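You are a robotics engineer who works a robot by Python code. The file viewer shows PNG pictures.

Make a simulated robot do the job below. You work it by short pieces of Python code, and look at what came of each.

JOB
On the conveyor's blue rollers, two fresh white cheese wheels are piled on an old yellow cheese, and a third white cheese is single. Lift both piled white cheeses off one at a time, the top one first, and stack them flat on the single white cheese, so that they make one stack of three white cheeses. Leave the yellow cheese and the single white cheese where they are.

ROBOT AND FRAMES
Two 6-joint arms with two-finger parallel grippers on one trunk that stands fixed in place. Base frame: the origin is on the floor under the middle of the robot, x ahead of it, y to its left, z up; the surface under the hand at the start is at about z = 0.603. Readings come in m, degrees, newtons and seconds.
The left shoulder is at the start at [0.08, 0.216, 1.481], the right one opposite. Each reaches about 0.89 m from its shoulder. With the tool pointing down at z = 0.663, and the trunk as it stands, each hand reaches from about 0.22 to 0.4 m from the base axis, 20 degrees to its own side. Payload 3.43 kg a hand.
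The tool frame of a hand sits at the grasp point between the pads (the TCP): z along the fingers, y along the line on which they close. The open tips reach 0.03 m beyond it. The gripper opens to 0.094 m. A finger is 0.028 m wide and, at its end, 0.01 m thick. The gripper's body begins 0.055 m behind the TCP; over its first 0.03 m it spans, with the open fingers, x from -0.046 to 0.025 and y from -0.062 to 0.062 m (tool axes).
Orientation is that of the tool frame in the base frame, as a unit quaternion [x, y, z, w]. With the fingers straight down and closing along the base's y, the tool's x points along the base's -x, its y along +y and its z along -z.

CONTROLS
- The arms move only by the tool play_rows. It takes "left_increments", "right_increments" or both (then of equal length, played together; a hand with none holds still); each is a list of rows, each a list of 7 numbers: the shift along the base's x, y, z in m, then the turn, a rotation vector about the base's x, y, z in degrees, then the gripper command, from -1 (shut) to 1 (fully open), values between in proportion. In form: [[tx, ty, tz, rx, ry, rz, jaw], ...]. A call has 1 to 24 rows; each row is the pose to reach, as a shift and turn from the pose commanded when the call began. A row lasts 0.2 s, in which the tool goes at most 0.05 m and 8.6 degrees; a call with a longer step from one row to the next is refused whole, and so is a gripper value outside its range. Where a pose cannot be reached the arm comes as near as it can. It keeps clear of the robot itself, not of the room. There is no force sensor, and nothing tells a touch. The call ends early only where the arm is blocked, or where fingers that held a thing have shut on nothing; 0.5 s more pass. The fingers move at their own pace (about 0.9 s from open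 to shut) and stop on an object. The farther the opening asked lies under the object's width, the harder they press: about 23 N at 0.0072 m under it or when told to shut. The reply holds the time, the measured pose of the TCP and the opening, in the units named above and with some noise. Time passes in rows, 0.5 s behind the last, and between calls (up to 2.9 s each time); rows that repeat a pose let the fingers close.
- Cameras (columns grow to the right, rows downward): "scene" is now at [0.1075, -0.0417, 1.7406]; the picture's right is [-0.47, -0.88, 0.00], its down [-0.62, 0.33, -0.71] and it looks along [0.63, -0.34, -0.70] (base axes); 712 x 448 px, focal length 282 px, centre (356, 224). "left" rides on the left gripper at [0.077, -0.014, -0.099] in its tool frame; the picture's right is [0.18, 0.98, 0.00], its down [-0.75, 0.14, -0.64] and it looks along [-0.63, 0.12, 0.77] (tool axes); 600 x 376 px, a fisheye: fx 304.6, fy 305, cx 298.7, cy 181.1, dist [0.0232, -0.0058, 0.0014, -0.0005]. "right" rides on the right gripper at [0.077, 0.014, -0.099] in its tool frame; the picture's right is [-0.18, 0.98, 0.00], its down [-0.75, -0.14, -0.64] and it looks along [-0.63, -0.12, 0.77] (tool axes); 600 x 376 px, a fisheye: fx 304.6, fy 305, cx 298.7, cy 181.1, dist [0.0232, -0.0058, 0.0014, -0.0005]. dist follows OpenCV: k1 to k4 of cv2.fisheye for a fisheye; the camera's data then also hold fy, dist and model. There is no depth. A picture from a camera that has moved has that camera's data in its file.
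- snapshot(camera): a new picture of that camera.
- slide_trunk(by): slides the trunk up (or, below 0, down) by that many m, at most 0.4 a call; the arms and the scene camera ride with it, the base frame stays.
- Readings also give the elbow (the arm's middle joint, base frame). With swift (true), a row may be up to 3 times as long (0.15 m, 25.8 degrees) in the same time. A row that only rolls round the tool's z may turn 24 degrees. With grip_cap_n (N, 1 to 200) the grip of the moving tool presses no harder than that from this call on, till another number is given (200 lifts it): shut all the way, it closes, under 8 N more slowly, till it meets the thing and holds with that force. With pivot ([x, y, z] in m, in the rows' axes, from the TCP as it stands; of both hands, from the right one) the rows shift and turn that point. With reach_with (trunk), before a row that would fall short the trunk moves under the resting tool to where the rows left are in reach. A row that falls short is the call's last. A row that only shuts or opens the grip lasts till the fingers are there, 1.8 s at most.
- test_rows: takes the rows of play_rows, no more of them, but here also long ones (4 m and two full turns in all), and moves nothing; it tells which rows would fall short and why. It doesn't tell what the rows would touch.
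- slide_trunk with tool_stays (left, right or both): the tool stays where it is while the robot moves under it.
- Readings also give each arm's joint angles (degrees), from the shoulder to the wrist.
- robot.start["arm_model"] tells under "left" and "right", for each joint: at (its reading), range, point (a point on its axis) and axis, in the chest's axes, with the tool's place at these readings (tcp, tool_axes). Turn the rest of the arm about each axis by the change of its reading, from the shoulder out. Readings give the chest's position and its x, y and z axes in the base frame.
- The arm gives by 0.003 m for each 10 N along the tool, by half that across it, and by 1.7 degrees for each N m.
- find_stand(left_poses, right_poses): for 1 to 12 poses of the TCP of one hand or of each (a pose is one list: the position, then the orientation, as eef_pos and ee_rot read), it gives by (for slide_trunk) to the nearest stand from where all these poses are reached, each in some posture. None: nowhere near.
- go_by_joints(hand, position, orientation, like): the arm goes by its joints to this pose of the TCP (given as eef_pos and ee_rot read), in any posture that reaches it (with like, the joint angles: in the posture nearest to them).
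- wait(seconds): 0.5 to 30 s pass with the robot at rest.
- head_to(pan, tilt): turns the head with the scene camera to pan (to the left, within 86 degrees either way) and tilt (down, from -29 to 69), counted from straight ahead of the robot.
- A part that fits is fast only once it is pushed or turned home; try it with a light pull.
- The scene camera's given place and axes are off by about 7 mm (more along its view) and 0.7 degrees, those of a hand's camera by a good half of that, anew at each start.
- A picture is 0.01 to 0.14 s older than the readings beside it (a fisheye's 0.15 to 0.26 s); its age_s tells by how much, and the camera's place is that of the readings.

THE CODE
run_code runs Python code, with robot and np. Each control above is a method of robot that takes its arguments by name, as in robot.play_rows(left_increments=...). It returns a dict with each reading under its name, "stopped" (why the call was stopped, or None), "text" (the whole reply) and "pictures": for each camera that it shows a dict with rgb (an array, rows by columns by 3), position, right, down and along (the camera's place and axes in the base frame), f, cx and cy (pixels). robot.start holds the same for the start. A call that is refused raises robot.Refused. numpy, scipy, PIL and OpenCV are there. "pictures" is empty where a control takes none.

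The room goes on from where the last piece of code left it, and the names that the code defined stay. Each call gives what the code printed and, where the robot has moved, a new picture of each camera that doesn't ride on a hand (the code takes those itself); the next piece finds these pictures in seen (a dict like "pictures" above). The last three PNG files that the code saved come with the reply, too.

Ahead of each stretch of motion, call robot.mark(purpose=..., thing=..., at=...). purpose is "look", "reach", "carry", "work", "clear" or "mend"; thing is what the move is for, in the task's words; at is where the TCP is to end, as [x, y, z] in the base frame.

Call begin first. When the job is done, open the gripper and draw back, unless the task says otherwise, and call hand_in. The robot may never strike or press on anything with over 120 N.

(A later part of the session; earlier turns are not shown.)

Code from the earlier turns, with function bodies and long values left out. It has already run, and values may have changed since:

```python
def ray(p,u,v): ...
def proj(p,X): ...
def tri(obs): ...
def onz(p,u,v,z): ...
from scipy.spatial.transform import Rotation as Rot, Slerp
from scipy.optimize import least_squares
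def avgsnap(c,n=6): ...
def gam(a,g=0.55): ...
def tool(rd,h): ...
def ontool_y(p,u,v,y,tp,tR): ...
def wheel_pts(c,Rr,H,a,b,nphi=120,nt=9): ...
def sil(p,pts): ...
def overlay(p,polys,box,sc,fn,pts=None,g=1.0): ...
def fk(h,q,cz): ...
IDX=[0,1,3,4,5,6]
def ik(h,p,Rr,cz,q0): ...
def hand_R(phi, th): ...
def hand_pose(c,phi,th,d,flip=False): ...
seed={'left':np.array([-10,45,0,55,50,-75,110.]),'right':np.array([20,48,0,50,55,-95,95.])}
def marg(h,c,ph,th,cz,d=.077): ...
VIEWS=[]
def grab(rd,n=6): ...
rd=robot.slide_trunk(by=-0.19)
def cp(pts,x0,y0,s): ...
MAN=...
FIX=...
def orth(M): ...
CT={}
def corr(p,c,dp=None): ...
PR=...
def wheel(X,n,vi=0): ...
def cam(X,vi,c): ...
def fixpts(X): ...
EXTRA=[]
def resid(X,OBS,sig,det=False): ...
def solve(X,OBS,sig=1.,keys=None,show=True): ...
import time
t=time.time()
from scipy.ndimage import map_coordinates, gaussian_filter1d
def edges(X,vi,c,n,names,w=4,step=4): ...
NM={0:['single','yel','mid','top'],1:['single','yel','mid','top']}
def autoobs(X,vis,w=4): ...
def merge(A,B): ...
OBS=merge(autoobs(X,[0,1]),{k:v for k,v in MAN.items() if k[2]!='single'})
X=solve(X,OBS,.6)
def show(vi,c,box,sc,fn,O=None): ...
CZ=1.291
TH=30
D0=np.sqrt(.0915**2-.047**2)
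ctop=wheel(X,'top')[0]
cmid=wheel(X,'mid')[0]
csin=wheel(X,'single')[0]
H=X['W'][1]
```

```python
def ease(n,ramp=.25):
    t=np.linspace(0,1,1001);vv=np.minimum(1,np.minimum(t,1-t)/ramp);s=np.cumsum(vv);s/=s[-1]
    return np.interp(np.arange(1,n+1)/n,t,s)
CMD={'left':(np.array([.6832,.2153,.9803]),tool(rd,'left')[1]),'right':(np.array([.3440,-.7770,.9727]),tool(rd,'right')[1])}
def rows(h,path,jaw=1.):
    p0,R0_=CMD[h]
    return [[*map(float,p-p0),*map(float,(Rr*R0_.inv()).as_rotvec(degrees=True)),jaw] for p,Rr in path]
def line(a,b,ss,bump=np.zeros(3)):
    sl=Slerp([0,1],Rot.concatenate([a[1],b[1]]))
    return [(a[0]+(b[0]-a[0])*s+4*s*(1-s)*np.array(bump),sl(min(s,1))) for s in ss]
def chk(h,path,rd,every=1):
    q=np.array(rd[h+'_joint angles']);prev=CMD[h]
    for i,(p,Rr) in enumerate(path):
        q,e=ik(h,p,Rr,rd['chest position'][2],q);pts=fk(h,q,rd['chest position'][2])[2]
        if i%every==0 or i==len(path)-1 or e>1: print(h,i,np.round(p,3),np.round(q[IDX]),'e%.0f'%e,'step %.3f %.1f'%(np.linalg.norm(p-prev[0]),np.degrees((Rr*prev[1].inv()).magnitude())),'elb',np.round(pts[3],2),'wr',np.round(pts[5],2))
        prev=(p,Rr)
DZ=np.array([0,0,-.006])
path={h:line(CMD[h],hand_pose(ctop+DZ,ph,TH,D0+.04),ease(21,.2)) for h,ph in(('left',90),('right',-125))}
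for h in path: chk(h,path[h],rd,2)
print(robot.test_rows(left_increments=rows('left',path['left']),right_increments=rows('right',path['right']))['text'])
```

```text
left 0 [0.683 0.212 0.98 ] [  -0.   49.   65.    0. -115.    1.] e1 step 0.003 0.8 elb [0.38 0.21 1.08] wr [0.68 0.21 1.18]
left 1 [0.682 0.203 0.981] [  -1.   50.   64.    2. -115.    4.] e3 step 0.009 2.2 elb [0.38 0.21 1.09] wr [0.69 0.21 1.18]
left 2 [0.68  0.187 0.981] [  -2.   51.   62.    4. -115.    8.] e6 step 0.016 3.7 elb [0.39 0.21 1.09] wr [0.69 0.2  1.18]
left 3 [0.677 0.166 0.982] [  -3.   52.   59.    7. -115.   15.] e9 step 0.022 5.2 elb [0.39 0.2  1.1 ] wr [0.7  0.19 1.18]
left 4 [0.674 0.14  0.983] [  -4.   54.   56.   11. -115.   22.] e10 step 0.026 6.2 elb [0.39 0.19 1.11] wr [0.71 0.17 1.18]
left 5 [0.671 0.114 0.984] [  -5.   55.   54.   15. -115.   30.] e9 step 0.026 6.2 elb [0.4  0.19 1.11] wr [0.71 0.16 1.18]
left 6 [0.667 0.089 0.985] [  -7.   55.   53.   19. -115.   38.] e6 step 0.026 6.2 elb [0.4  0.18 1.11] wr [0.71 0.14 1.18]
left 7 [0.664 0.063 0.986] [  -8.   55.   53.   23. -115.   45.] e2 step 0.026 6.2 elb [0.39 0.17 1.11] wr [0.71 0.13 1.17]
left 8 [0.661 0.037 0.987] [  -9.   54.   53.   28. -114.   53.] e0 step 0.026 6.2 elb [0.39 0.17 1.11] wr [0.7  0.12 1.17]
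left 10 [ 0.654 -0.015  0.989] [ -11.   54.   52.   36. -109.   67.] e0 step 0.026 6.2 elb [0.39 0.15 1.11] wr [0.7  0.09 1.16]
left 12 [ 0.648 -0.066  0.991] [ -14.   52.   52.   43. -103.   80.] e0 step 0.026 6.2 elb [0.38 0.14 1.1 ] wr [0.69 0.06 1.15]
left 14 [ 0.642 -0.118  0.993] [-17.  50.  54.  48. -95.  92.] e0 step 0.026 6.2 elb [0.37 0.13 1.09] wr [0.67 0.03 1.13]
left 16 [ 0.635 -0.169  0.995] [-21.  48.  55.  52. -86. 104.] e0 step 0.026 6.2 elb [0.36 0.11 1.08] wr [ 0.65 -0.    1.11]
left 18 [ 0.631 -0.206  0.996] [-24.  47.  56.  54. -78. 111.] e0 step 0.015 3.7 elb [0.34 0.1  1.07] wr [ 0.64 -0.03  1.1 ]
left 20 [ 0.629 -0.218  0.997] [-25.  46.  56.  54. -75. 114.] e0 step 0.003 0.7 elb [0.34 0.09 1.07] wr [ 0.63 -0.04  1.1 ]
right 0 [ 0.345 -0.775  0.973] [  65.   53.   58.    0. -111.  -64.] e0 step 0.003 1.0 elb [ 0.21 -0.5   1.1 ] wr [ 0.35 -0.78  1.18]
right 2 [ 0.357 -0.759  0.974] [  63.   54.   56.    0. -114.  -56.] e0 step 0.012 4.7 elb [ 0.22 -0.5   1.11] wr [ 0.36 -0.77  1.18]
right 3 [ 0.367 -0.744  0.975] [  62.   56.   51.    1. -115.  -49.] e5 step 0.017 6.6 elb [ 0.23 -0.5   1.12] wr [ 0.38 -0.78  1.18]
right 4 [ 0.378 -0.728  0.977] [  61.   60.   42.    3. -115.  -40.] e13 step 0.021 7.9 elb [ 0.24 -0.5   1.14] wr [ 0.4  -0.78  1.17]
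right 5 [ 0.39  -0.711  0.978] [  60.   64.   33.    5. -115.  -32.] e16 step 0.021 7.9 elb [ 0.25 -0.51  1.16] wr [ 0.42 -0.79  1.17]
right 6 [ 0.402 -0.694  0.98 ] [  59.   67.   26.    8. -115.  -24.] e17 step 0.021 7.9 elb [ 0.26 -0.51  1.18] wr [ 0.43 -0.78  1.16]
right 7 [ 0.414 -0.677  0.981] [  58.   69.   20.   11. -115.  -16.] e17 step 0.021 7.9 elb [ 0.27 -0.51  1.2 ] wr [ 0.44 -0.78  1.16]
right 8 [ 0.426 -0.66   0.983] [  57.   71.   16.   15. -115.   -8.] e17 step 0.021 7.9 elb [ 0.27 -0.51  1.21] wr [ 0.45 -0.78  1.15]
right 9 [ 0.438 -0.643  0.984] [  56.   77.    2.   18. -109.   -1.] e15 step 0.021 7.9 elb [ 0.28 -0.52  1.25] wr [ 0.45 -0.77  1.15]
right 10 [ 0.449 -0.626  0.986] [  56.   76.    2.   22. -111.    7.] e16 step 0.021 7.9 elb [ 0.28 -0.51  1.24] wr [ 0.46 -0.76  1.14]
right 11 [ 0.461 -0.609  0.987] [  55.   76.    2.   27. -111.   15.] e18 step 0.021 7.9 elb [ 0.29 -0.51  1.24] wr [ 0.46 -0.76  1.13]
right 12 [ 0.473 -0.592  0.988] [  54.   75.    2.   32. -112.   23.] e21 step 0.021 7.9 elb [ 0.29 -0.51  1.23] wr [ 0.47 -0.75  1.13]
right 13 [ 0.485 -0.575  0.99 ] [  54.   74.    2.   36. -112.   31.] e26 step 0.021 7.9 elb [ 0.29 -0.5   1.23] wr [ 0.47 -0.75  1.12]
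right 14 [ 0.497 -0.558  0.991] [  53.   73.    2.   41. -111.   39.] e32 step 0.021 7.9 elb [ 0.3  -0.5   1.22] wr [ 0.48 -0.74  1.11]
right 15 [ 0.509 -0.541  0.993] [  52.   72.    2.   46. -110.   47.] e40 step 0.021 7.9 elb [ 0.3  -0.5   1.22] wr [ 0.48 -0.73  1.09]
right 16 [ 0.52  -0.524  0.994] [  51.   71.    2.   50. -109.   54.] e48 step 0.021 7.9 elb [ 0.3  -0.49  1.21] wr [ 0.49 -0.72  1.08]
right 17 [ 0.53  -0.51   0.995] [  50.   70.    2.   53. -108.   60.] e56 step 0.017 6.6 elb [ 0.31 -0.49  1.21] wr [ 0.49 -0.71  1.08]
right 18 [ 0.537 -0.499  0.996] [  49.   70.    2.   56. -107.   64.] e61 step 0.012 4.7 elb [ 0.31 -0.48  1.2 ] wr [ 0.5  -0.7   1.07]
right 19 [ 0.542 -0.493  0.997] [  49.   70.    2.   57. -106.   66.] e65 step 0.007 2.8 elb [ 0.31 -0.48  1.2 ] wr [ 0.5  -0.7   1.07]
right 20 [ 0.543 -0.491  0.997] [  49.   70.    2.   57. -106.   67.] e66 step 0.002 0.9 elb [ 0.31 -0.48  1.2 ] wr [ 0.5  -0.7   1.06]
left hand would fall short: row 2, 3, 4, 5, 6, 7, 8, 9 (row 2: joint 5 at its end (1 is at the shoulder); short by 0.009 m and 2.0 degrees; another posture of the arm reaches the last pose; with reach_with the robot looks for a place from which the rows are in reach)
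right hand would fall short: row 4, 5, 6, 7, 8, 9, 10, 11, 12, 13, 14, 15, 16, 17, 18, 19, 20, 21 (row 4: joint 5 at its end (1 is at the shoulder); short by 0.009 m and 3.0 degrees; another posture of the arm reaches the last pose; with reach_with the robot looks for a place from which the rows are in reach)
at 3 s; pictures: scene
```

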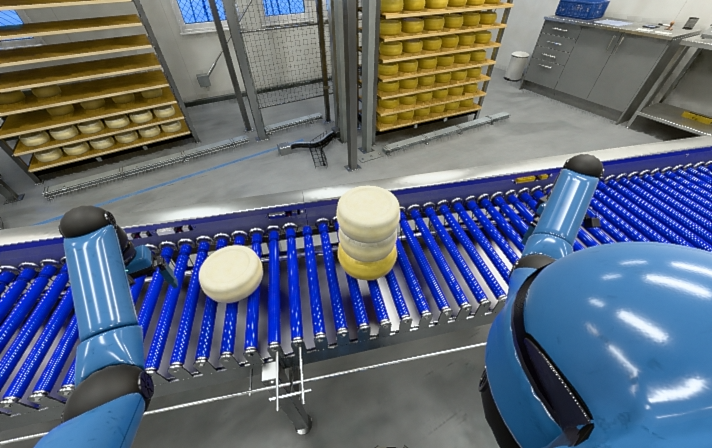

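```python
def jpath(h,goal,rd,ss,qb=np.zeros(7)):
    cz=rd['chest position'][2];qa=np.array(rd[h+'_joint angles']);qg,e=ik(h,*goal,cz,seed[h]);assert e<.5
    pa,Ra,_=fk(h,qa,cz);dp=CMD[h][0]-pa;dr=(CMD[h][1]*Ra.inv()).as_rotvec();out=[]
    for s in ss:
        p,Rr,_=fk(h,qa+(qg-qa)*s+4*s*(1-s)*qb,cz);out.append((p+dp*(1-s),Rot.from_rotvec(dr*(1-s))*Rr))
    return out
path={h:jpath(h,hand_pose(ctop+DZ,ph,TH,D0+.04),rd,ease(22,.2),qb) for h,ph,qb in(('left',90,np.zeros(7)),('right',-125,np.array([0,0,0,0,0,2.,0])))}
for h in path: chk(h,path[h],rd,2)
print(robot.test_rows(left_increments=rows('left',path['left']),right_increments=rows('right',path['right']))['text'])
```

```text
left 0 [0.684 0.212 0.98 ] [  -0.   49.   66.    0. -115.    1.] e0 step 0.003 0.6 elb [0.38 0.21 1.08] wr [0.68 0.21 1.18]
left 2 [0.689 0.189 0.976] [  -2.   49.   65.    3. -113.    7.] e0 step 0.015 2.9 elb [0.38 0.21 1.08] wr [0.68 0.2  1.18]
left 4 [0.696 0.143 0.969] [  -4.   49.   64.    9. -109.   18.] e0 step 0.026 5.2 elb [0.38 0.2  1.08] wr [0.68 0.17 1.17]
left 6 [0.699 0.09  0.965] [  -7.   48.   63.   15. -104.   31.] e0 step 0.027 5.6 elb [0.37 0.18 1.08] wr [0.68 0.14 1.16]
left 8 [0.698 0.037 0.963] [ -10.   48.   62.   21. -100.   44.] e0 step 0.027 5.9 elb [0.37 0.17 1.08] wr [0.68 0.11 1.15]
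left 10 [ 0.692 -0.016  0.965] [-13.  48.  61.  27. -95.  57.] e0 step 0.026 6.3 elb [0.37 0.15 1.08] wr [0.67 0.08 1.14]
left 12 [ 0.682 -0.067  0.968] [-15.  47.  60.  33. -91.  70.] e0 step 0.026 6.6 elb [0.36 0.14 1.07] wr [0.67 0.05 1.13]
left 14 [ 0.669 -0.115  0.975] [-18.  47.  59.  39. -86.  83.] e0 step 0.025 7.0 elb [0.36 0.12 1.07] wr [0.66 0.03 1.12]
left 16 [ 0.654 -0.161  0.983] [-21.  47.  58.  46. -82.  96.] e0 step 0.024 7.3 elb [0.35 0.11 1.07] wr [ 0.65 -0.    1.11]
left 18 [ 0.638 -0.198  0.992] [-24.  46.  57.  51. -78. 107.] e0 step 0.018 6.1 elb [0.34 0.1  1.07] wr [ 0.64 -0.03  1.1 ]
left 20 [ 0.63  -0.216  0.996] [-25.  46.  56.  54. -76. 113.] e0 step 0.008 2.7 elb [0.34 0.09 1.07] wr [ 0.63 -0.04  1.1 ]
left 21 [ 0.629 -0.218  0.997] [-25.  46.  56.  54. -75. 114.] e0 step 0.002 0.9 elb [0.34 0.09 1.07] wr [ 0.63 -0.04  1.1 ]
right 0 [ 0.346 -0.776  0.972] [  65.   52.   58.    1. -110.  -64.] e0 step 0.003 0.9 elb [ 0.21 -0.5   1.1 ] wr [ 0.34 -0.78  1.18]
right 2 [ 0.363 -0.765  0.968] [  64.   52.   59.    4. -110.  -55.] e0 step 0.013 4.6 elb [ 0.22 -0.49  1.1 ] wr [ 0.35 -0.77  1.17]
right 4 [ 0.395 -0.743  0.962] [  62.   50.   61.   10. -110.  -38.] e0 step 0.022 8.0 elb [ 0.22 -0.48  1.09] wr [ 0.36 -0.76  1.16]
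right 6 [ 0.429 -0.714  0.958] [  61.   48.   63.   18. -109.  -19.] e0 step 0.022 8.2 elb [ 0.22 -0.47  1.08] wr [ 0.38 -0.74  1.15]
right 8 [ 0.458 -0.683  0.957] [  59.   46.   64.   25. -109.   -0.] e0 step 0.022 8.2 elb [ 0.23 -0.46  1.07] wr [ 0.39 -0.73  1.15]
right 10 [ 0.484 -0.649  0.96 ] [  57.   44.   66.   33. -109.   18.] e0 step 0.021 8.3 elb [ 0.23 -0.45  1.06] wr [ 0.4  -0.71  1.14]
right 12 [ 0.506 -0.614  0.964] [  55.   43.   68.   40. -110.   37.] e0 step 0.021 8.3 elb [ 0.24 -0.44  1.05] wr [ 0.41 -0.69  1.13]
right 14 [ 0.523 -0.578  0.972] [  54.   41.   70.   47. -110.   56.] e0 step 0.020 8.4 elb [ 0.24 -0.43  1.04] wr [ 0.42 -0.68  1.12]
right 16 [ 0.535 -0.542  0.981] [  52.   39.   72.   55. -111.   75.] e0 step 0.020 8.4 elb [ 0.24 -0.42  1.03] wr [ 0.43 -0.66  1.11]
right 18 [ 0.541 -0.509  0.991] [  50.   37.   73.   61. -112.   92.] e0 step 0.015 6.7 elb [ 0.24 -0.41  1.03] wr [ 0.44 -0.65  1.1 ]
right 20 [ 0.543 -0.493  0.996] [  50.   36.   74.   65. -112.  101.] e0 step 0.006 2.9 elb [ 0.24 -0.4   1.02] wr [ 0.44 -0.64  1.1 ]
right 21 [ 0.543 -0.491  0.997] [  50.   36.   74.   65. -112.  102.] e0 step 0.002 0.9 elb [ 0.24 -0.4   1.02] wr [ 0.44 -0.64  1.1 ]
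every row is in reach
at 3 s; pictures: scene
```

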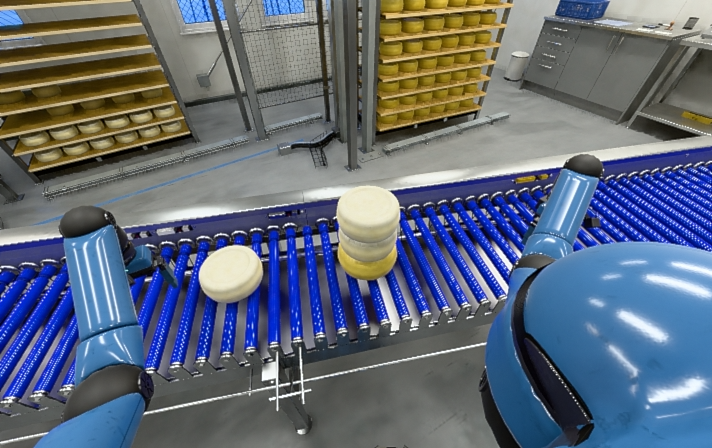

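```python
FP=np.array([[sx*.014,sy*y,z] for sx in(1,-1) for sy in(1,-1) for y in(.047,.058) for z in(.03,0,-.05)])
def clear(path,c,Rr=.093,zt=None):
    m=9
    for p,R_ in path:
        w=p+R_.apply(FP);d=np.hypot(*(w[:,:2]-c[:2]).T)-Rr
        if zt is not None: d=np.maximum(d,w[:,2]-zt)
        m=min(m,d.min())
    return m
cl=[clear(path[h],ctop) for h in path]+[clear(path['left'],csin,zt=.863)];print(cl);assert min(cl)>.025
def play(path,**kw):
    global rd
    rd=robot.play_rows(**{h+'_increments':rows(h,path[h]) for h in path},**kw)
    print(rd['text'])
    if rd['stopped'] is None:
        for h in path: CMD[h]=path[h][-1]
    else: print('STOPPED',rd['stopped'])
    for h in CMD:
        p,Rr=tool(rd,h);print(h,'err mm',np.round((p-CMD[h][0])*1000,1),'deg',np.round((Rr*CMD[h][1].inv()).as_rotvec(degrees=True),2))
robot.mark(purpose='reach',thing='top white cheese',at=[float(x) for x in hand_pose(ctop+DZ,90,TH,D0)[0]])
play(path)
v=grab(rd);NM[2]=NM[1]
show(2,'scene',(180,140,480,320),5,'a.png');show(2,'left',(0,0,600,376),2,'l.png');show(2,'right',(0,0,600,376),2,'r.png')
```

```text
[np.float64(0.033217511214905016), np.float64(0.033217511214905016), np.float64(0.04682825379365596)]
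time_s: 7.5
left_eef_pos: [0.6283, -0.2187, 0.9981]
left_ee_rot: [-0.612, 0.613, -0.353, -0.355]
left_opening: 0.094
left_joint angles: [-25.0, 46.4, 0.0, 56.1, 54.2, -75.6, 114.0]
left_elbow: [0.3441, 0.0935, 1.0694]
right_eef_pos: [0.544, -0.4924, 0.9959]
right_ee_rot: [0.768, 0.401, 0.442, -0.231]
right_opening: 0.094
right_joint angles: [49.3, 36.5, 0.0, 74.2, 64.9, -112.4, 101.7]
right_elbow: [0.241, -0.4038, 1.0254]
left joints allow a turn about the tool's z of: [280.0, -50.0]
right joints allow a turn about the tool's z of: [70.0, -270.0]
trunk travel left (down, up): [-0.622, 0.218]
chest position: [-0.0004, -0.0008, 1.2917]
chest axes: [[1.0, 0.0, -0.0002], [0.0, 1.0, 0.0001], [0.0002, -0.0001, 1.0]]
head pan, tilt: [-28.3, 44.6]
left err mm [-0.7 -0.4  1.2] deg [-0.05  0.1  -0.15]
right err mm [ 1.1 -1.  -1. ] deg [-0.11  0.1   0.15]
at 8 s; pictures: scene, a.png, l.png, r.png
```

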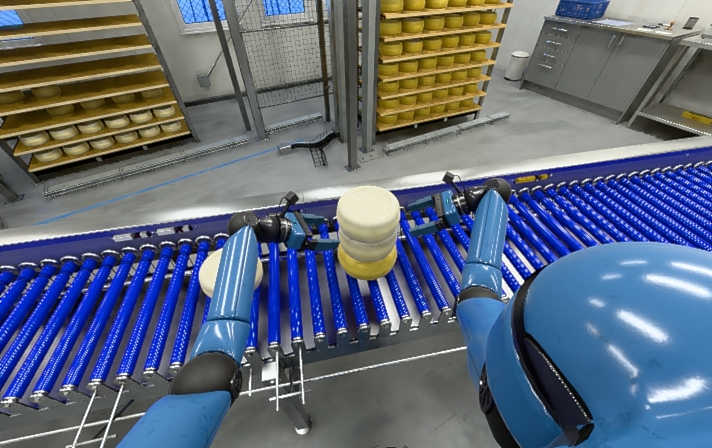

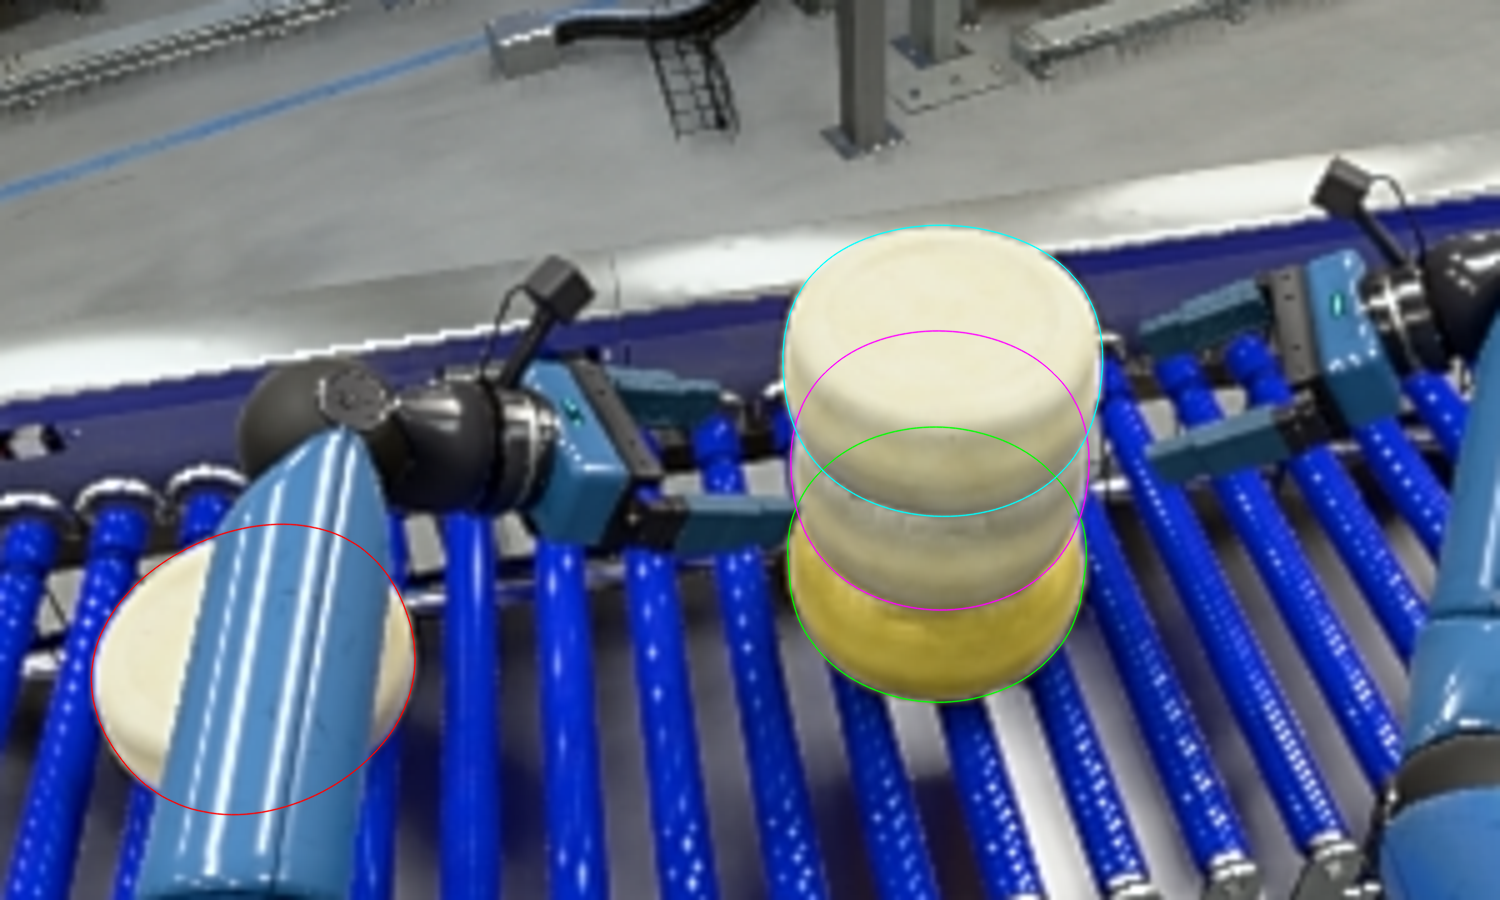

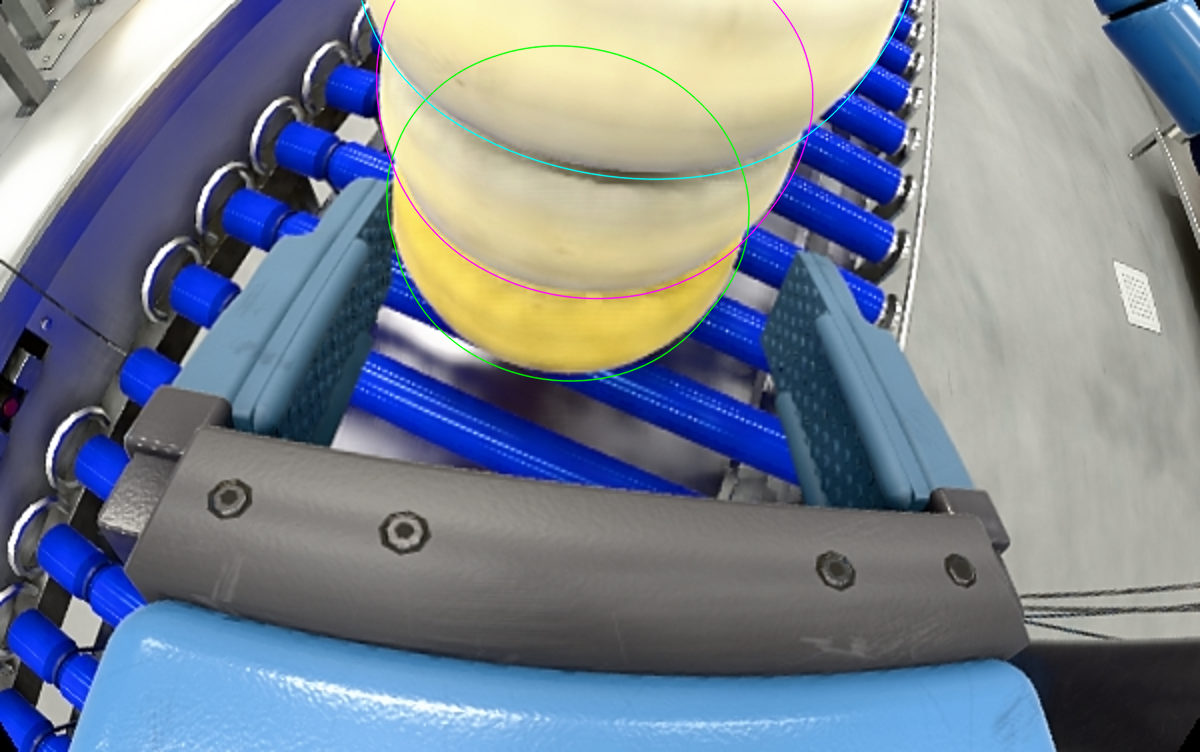

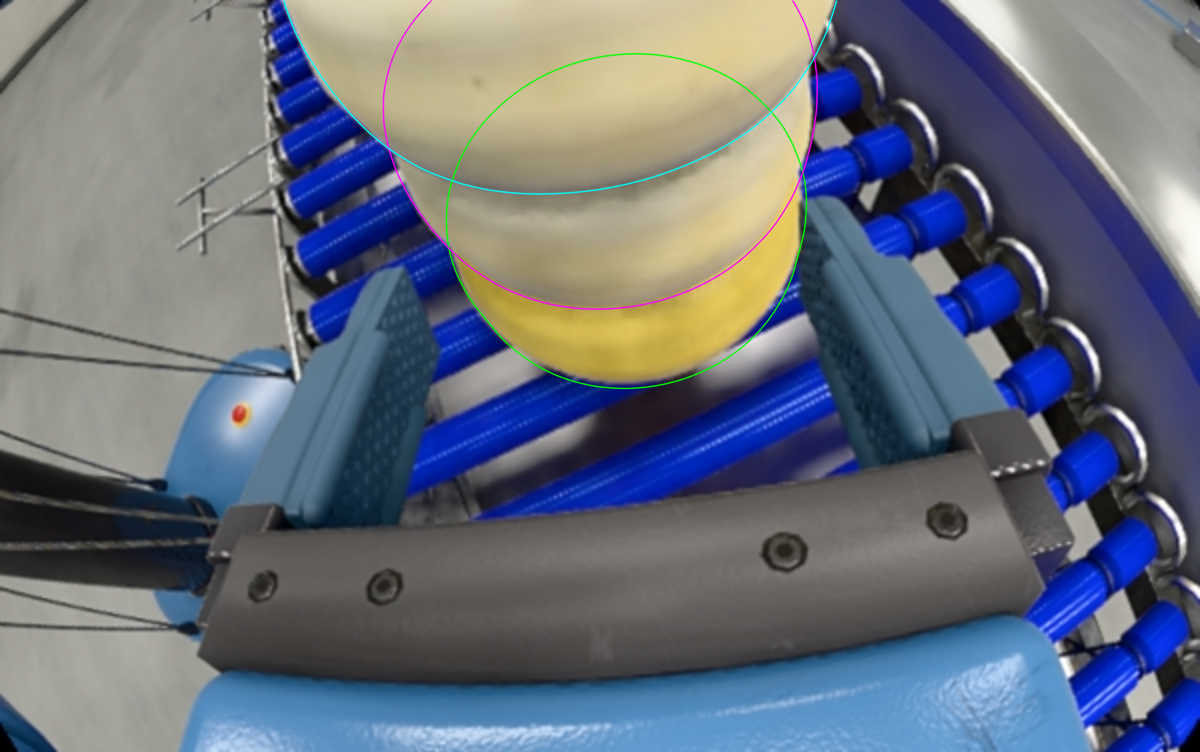

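```python
def edges_ch(X,vi,c,n,urange,fun,w=5):
    p=cam(X,vi,c);img=fun(VIEWS[vi][c]['rgb'].astype(float));cc,sh=wheel(X,n);poly,eq=sil(p,wheel_pts(cc,*sh));out=[]
    cen=poly.mean(0)
    for q in poly:
        if urange[0]<q[0]<urange[1] and q[1]>cen[1]:
            nn=eq[np.argmax(eq[:,:2]@q+eq[:,2]),:2];t=np.arange(-w,w+.01,.25);pp=q+t[:,None]*nn
            g=gaussian_filter1d(map_coordinates(img,[pp[:,1],pp[:,0]],order=1),3,order=1,mode='nearest');out.append(pp[np.argmin(g)])
    return np.array(out)
M2={(2,'left','mid'):edges_ch(X,2,'left','mid',(215,355),lambda a:a[...,2]),(2,'right','mid'):edges_ch(X,2,'right','mid',(240,385),lambda a:a[...,2]),
    (2,'left','top'):edges_ch(X,2,'left','top',(260,370),lambda a:a[...,2])}
MANk={k:v for k,v in MAN.items() if k[2]!='single' and k[:2]!=(1,'right')}
OBS=merge(merge(autoobs(X,[0,1,2],6),MANk),M2)
X=solve(X,OBS,.6)
show(2,'left',(150,0,480,220),4,'l.png');show(2,'right',(120,0,450,220),4,'r.png')
ctop=wheel(X,'top')[0];cmid=wheel(X,'mid')[0];csin=wheel(X,'single')[0];H=X['W'][1];print(ctop,cmid,csin)
pts=np.vstack([proj(cam(X,2,'scene'),CMD[h][0]+CMD[h][1].apply(fixpts(X))) for h in CMD])
overlay(cam(X,2,'scene'),[],(270,160,470,270),7,'a.png',pts,.7)
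```

```text
scene [ 0.0042 -0.0002  0.0025  0.008   0.0017  0.0165] +- [0.0028 0.0031 0.0019 0.0033 0.003  0.0025]
left [ 0.0013  0.0022  0.0063 -0.0049  0.0012  0.0023] +- [0.0003 0.0007 0.0008 0.0026 0.0018 0.0018]
right [-0.002  -0.0007  0.002   0.0005 -0.0003  0.0007] +- [0.0003 0.0007 0.0008 0.0021 0.0014 0.0017]
single [0.767  0.0451] +- [0.0009 0.0006]
yel [ 0.6281 -0.368 ] +- [0.0006 0.0005]
mid [ 0.6288 -0.3681] +- [0.0006 0.0005]
top [ 0.6283 -0.3684] +- [0.0007 0.0005]
z0 [0.7815] +- [0.001]
W [0.0925 0.085  0.0152 0.0465] +- [0.0002 0.0005 0.0006 0.0011]
Y [0.0986 0.0914 0.0215 0.0498] +- [0.0003 0.0012 0.0016 0.0017]
tip [0.0131 0.0267] +- [0.0003 0.0009]
scr [ 0.0252 -0.0664  0.0207  0.0378] +- [0.0011 0.0011 0.0005 0.0009]
{(0, 'scene', 'single'): 0.34, (0, 'scene', 'yel'): 2.49, (0, 'scene', 'top'): 0.68, (0, 'left', 'single'): 0.33, (0, 'left', 'yel'): 0.8, (0, 'right', 'yel'): 0.51, (0, 'right', 'mid'): 0.45, (1, 'scene', 'single'): 0.35, (1, 'scene', 'yel'): 0.55, (1, 'scene', 'top'): 0.66, (1, 'left', 'single'): 0.76, (1, 'right', 'yel'): 1.16, (1, 'right', 'mid'): 0.52, (2, 'scene', 'single'): 0.72, (2, 'scene', 'yel'): 0.68, (2, 'scene', 'mid'): 2.52, (2, 'scene', 'top'): 0.84, (2, 'left', 'yel'): 0.39, (2, 'left', 'mid'): 0.77, (2, 'left', 'top'): 0.42, (2, 'right', 'yel'): 0.49, (2, 'right', 'mid'): 0.6, (2, 'right', 'top'): 0.64, (0, 'scene', 'mid'): 1.03, (0, 'right', 'top'): 0.48, (1, 'scene', 'mid'): 0.09, 'left': 0.5, 'right': 0.36, 'prior': 0.83}
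[ 0.6283 -0.3684  1.0004] [ 0.6288 -0.3681  0.9154] [0.767  0.0451 0.824 ]
at 8 s; pictures: l.png, r.png, a.png
```

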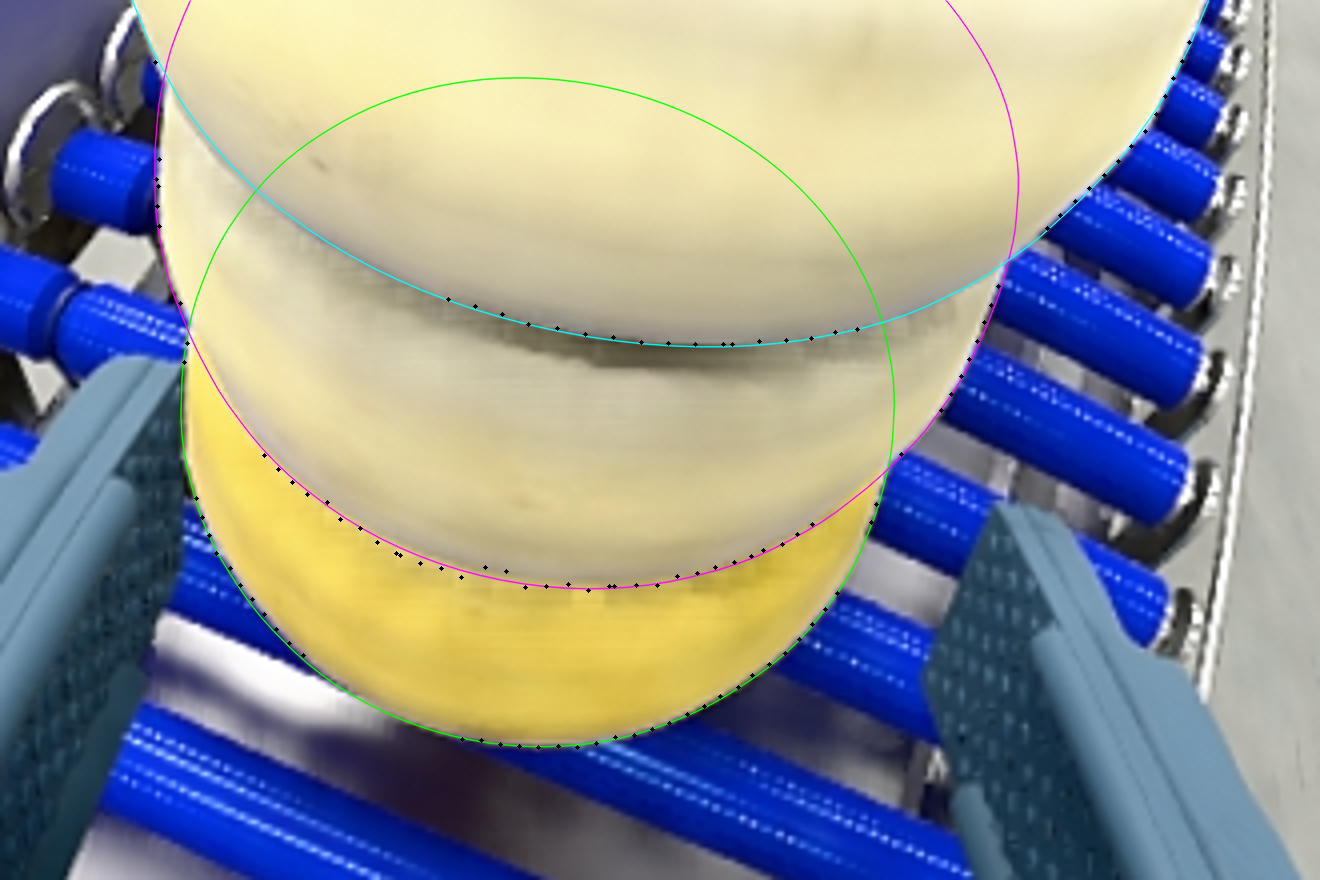

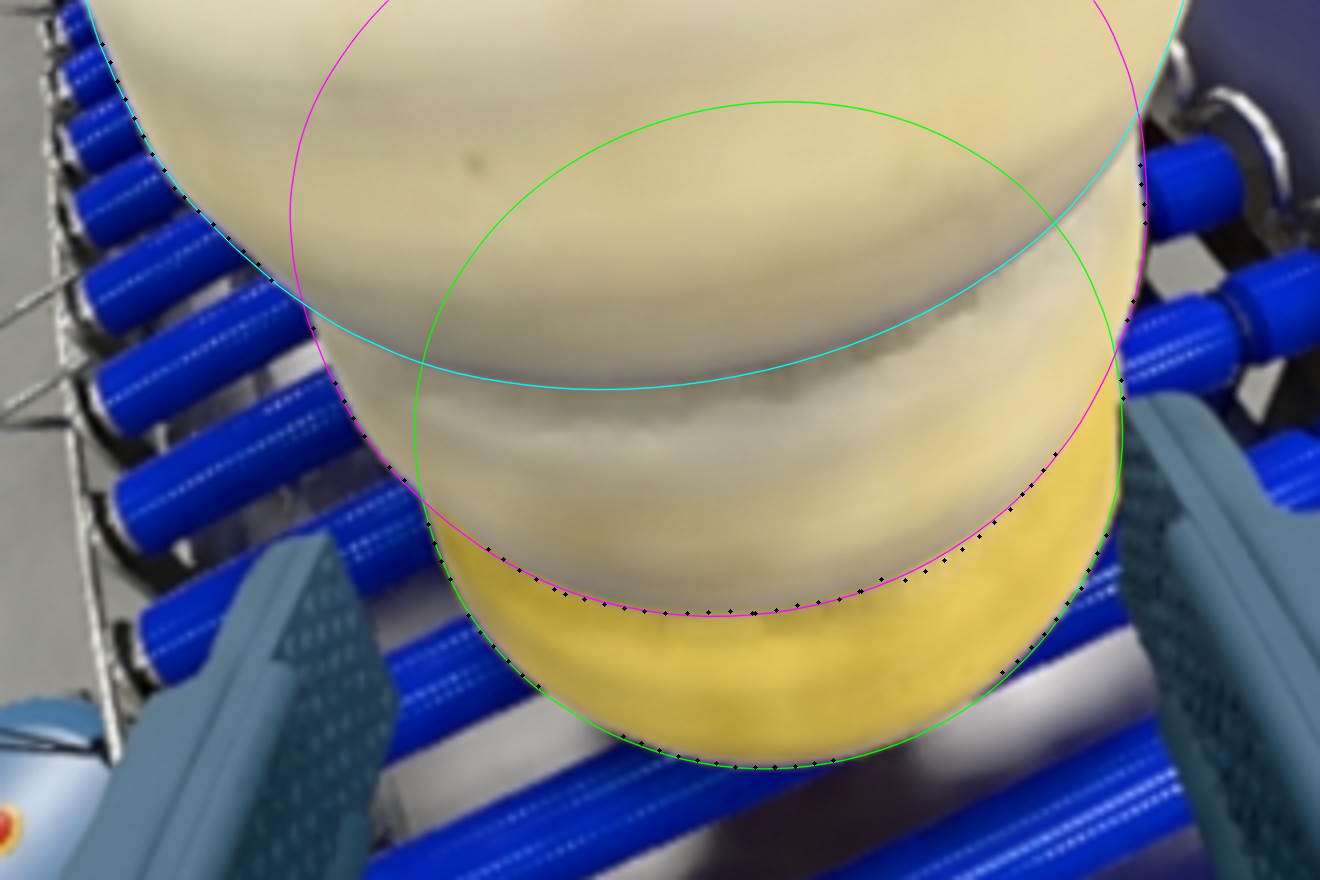

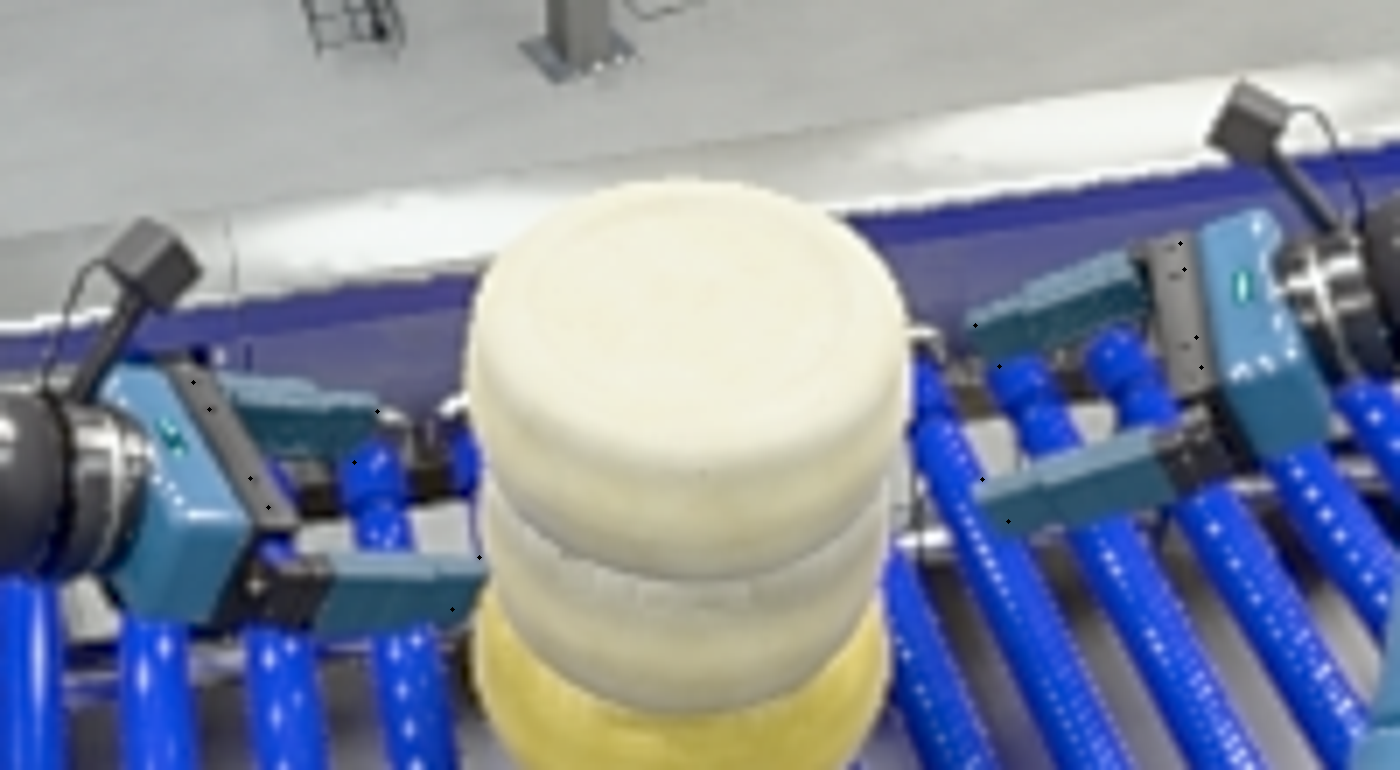

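```python
D0=.0788
def pair(c,pl,pr,d=D0,sq=0.):
    a=hand_pose(np.array(c)+DZ,pl,TH,d);b=hand_pose(np.array(c)+DZ,pr,TH,d)
    u=b[0]-a[0];u/=np.linalg.norm(u)
    return {'left':(a[0]+u*sq,a[1]),'right':(b[0]-u*sq,b[1])}
def seq(lst): return {h:[x[h] for x in lst] for h in('left','right')}
path=seq([pair(ctop,90,-125,D0+g) for g in(.035,.025,.015,.008,.003,0)]+[pair(ctop,90,-125,D0,s_) for s_ in(.003,.006,.008)])
robot.mark(purpose='reach',thing='top white cheese',at=[float(x) for x in path['left'][-1][0]])
play(path)
v=grab(rd);NM[3]=NM[1]
show(3,'scene',(270,160,470,290),7,'a.png');show(3,'left',(0,0,600,376),2,'l.png');show(3,'right',(0,0,600,376),2,'r.png')
```

```text
time_s: 9.6
left_eef_pos: [0.6268, -0.2595, 0.9975]
left_ee_rot: [0.618, -0.606, 0.359, 0.349]
left_opening: 0.094
left_joint angles: [-28.6, 49.7, 0.0, 49.7, 53.1, -69.9, 114.2]
left_elbow: [0.3458, 0.0725, 1.0815]
right_eef_pos: [0.5631, -0.459, 0.9984]
right_ee_rot: [0.775, 0.391, 0.443, -0.225]
right_opening: 0.094
right_joint angles: [45.4, 34.1, 0.0, 78.8, 64.1, -108.8, 106.2]
right_elbow: [0.2419, -0.3845, 1.0128]
left joints allow a turn about the tool's z of: [280.0, -60.0]
right joints allow a turn about the tool's z of: [60.0, -270.0]
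trunk travel left (down, up): [-0.622, 0.218]
chest position: [-0.0011, -0.0009, 1.2917]
chest axes: [[1.0, 0.0, 0.0003], [0.0, 1.0, 0.0003], [-0.0003, -0.0003, 1.0]]
head pan, tilt: [-28.3, 44.6]
left err mm [ 0.9  6.1 -0.1] deg [-0.09 -0.22  1.25]
right err mm [-4.3 -7.8  0.8] deg [-0.27  0.36 -1.38]
at 10 s; pictures: scene, a.png, l.png, r.png
```

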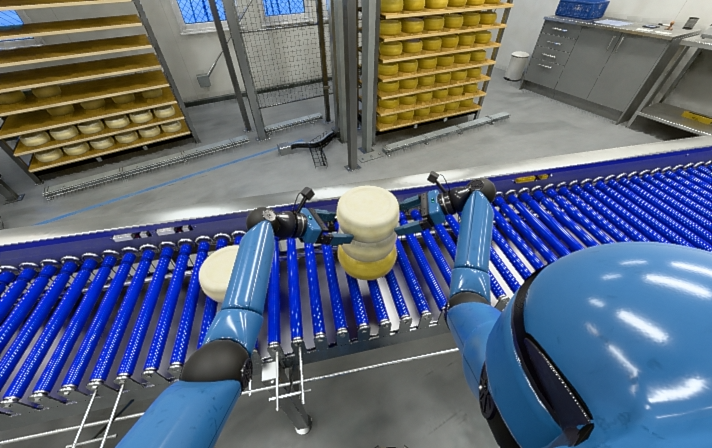

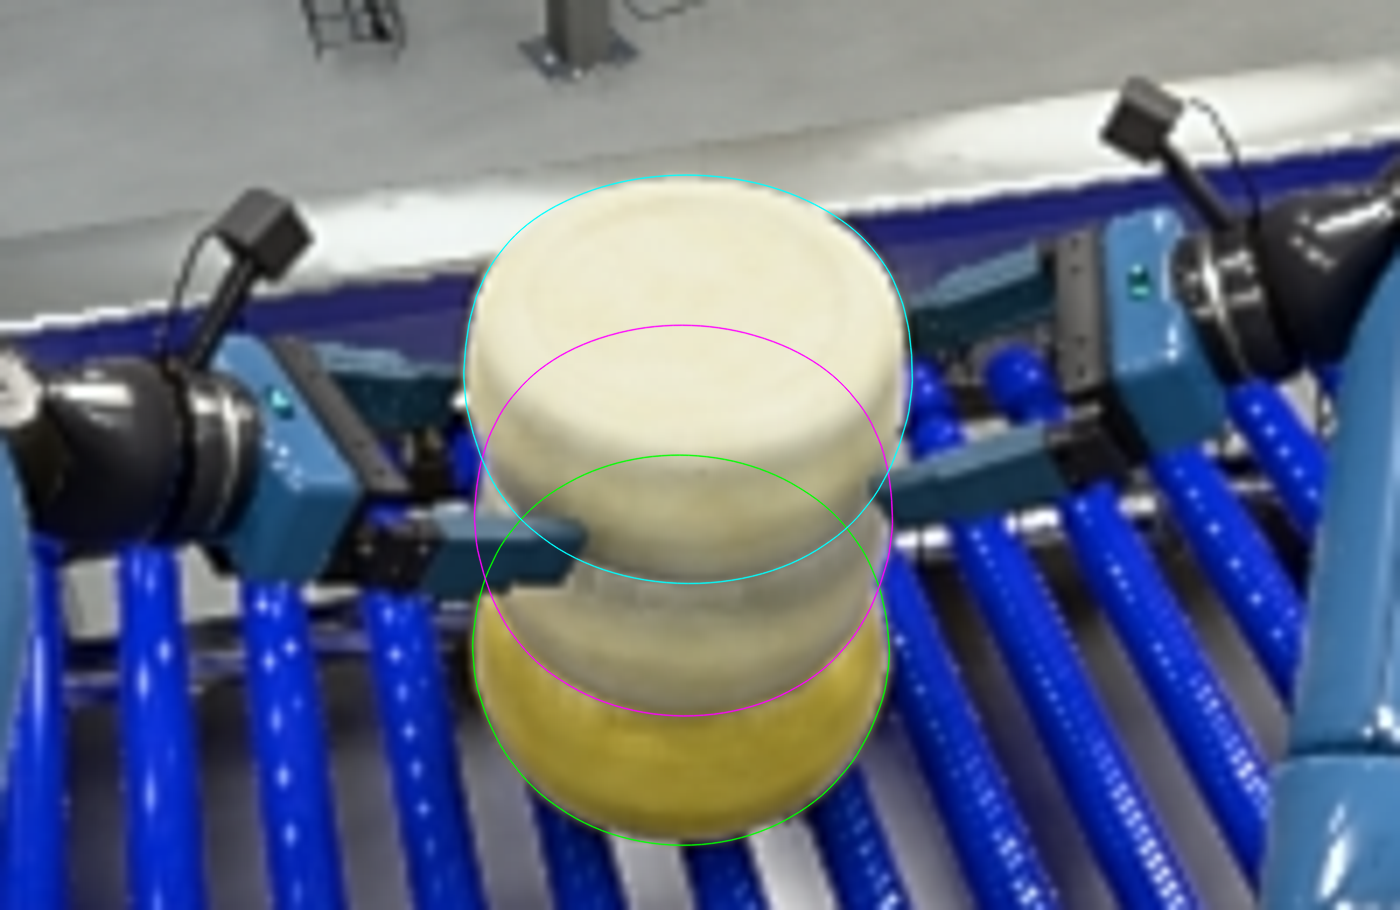

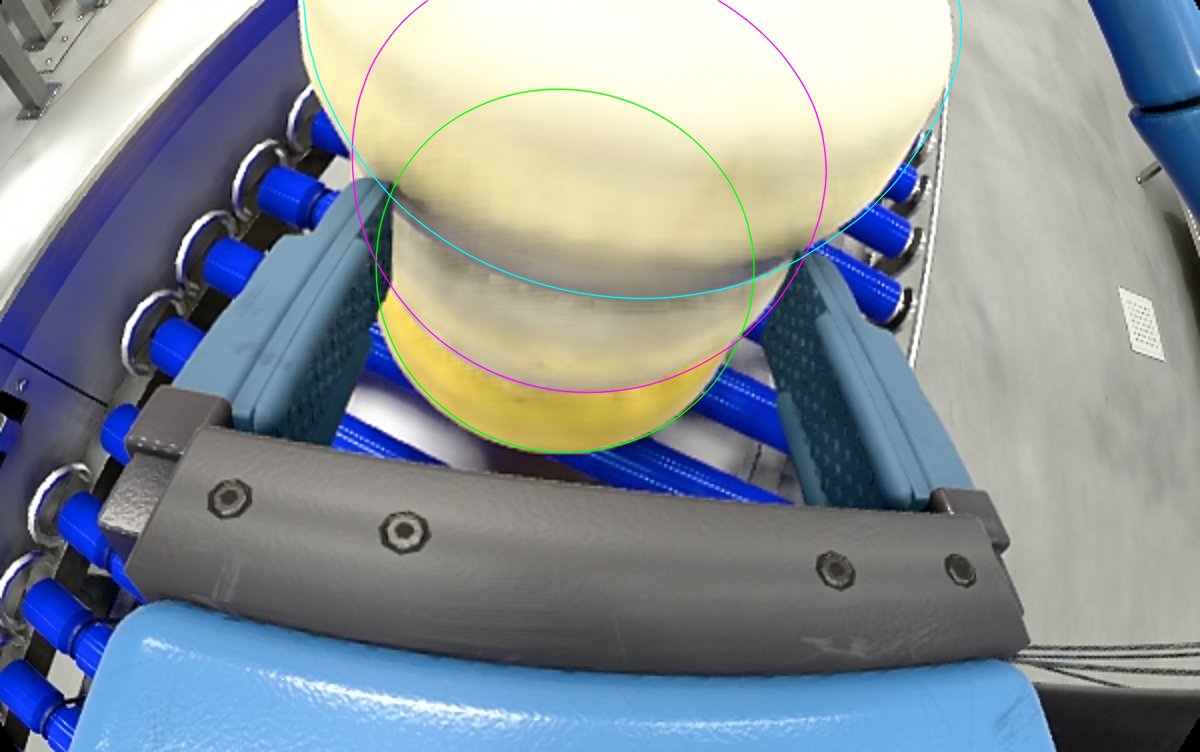

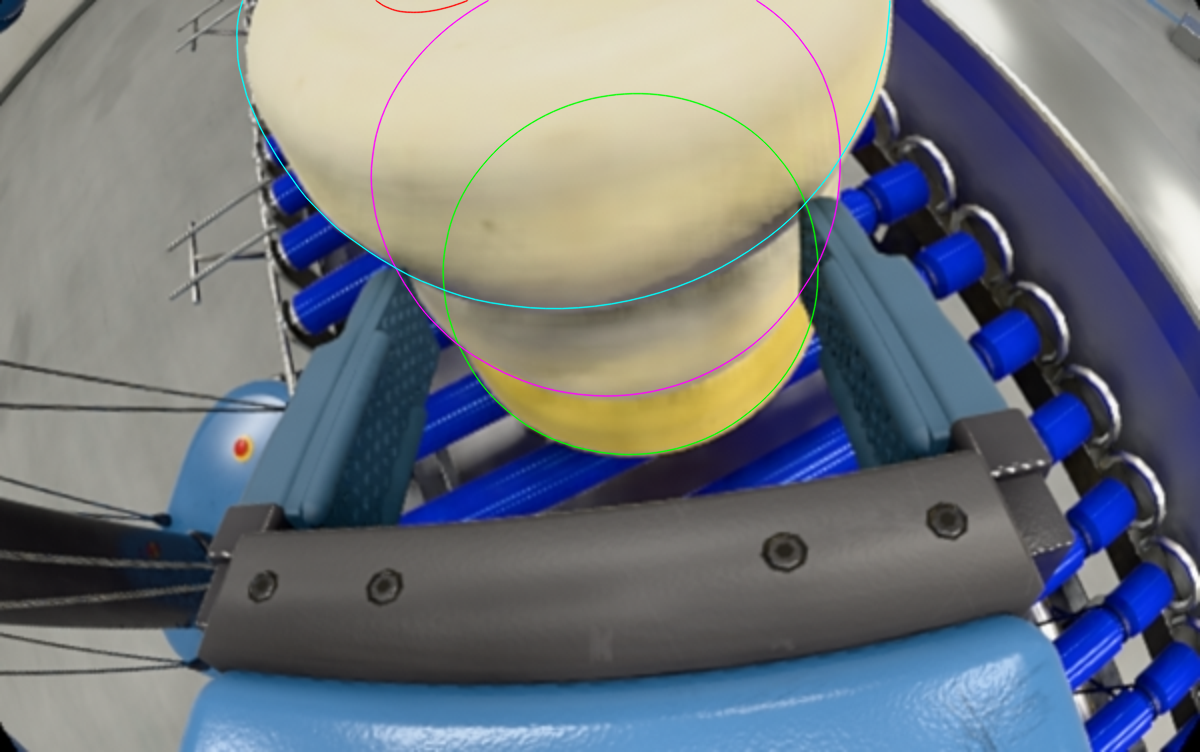

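```python
SQ=.010
path=seq([pair(ctop+[0,0,z],90,-125,D0,SQ) for z in(.001,.004,.009,.016,.023,.028,.030)])
print(robot.test_rows(left_increments=rows('left',path['left']),right_increments=rows('right',path['right']))['text'])
robot.mark(purpose='carry',thing='top white cheese',at=[float(x) for x in pair(csin+[0,0,H],109,-106)['left'][0]])
play(path)
v=grab(rd);X['held']=ctop+[0,0,.03];NM[4]=['single','yel','mid','held']
show(4,'scene',(270,150,470,290),7,'a.png');show(4,'left',(0,0,600,376),2,'l.png');show(4,'right',(0,0,600,376),2,'r.png')
```

```text
every row is in reach
time_s: 11.3
left_eef_pos: [0.6325, -0.2591, 1.0177]
left_ee_rot: [0.626, -0.607, 0.345, 0.347]
left_opening: 0.094
left_joint angles: [-28.6, 50.9, 0.0, 52.2, 51.0, -73.0, 118.5]
left_elbow: [0.3489, 0.0706, 1.0907]
right_eef_pos: [0.5672, -0.4579, 1.0217]
right_ee_rot: [0.781, 0.384, 0.437, -0.226]
right_opening: 0.094
right_joint angles: [45.1, 35.4, 0.0, 81.8, 64.8, -110.5, 111.2]
right_elbow: [0.2497, -0.387, 1.0145]
left joints allow a turn about the tool's z of: [290.0, -50.0]
right joints allow a turn about the tool's z of: [60.0, -280.0]
trunk travel left (down, up): [-0.622, 0.218]
chest position: [0.0043, -0.0018, 1.2906]
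chest axes: [[1.0, 0.0, -0.0031], [0.0, 1.0, 0.0017], [0.0031, -0.0017, 1.0]]
head pan, tilt: [-28.3, 44.6]
left err mm [ 7.2  8.4 -9.9] deg [1.39 0.91 1.25]
right err mm [-0.8 -8.6 -5.9] deg [-0.26  1.42 -2.06]
at 11 s; pictures: scene, a.png, l.png, r.png
```

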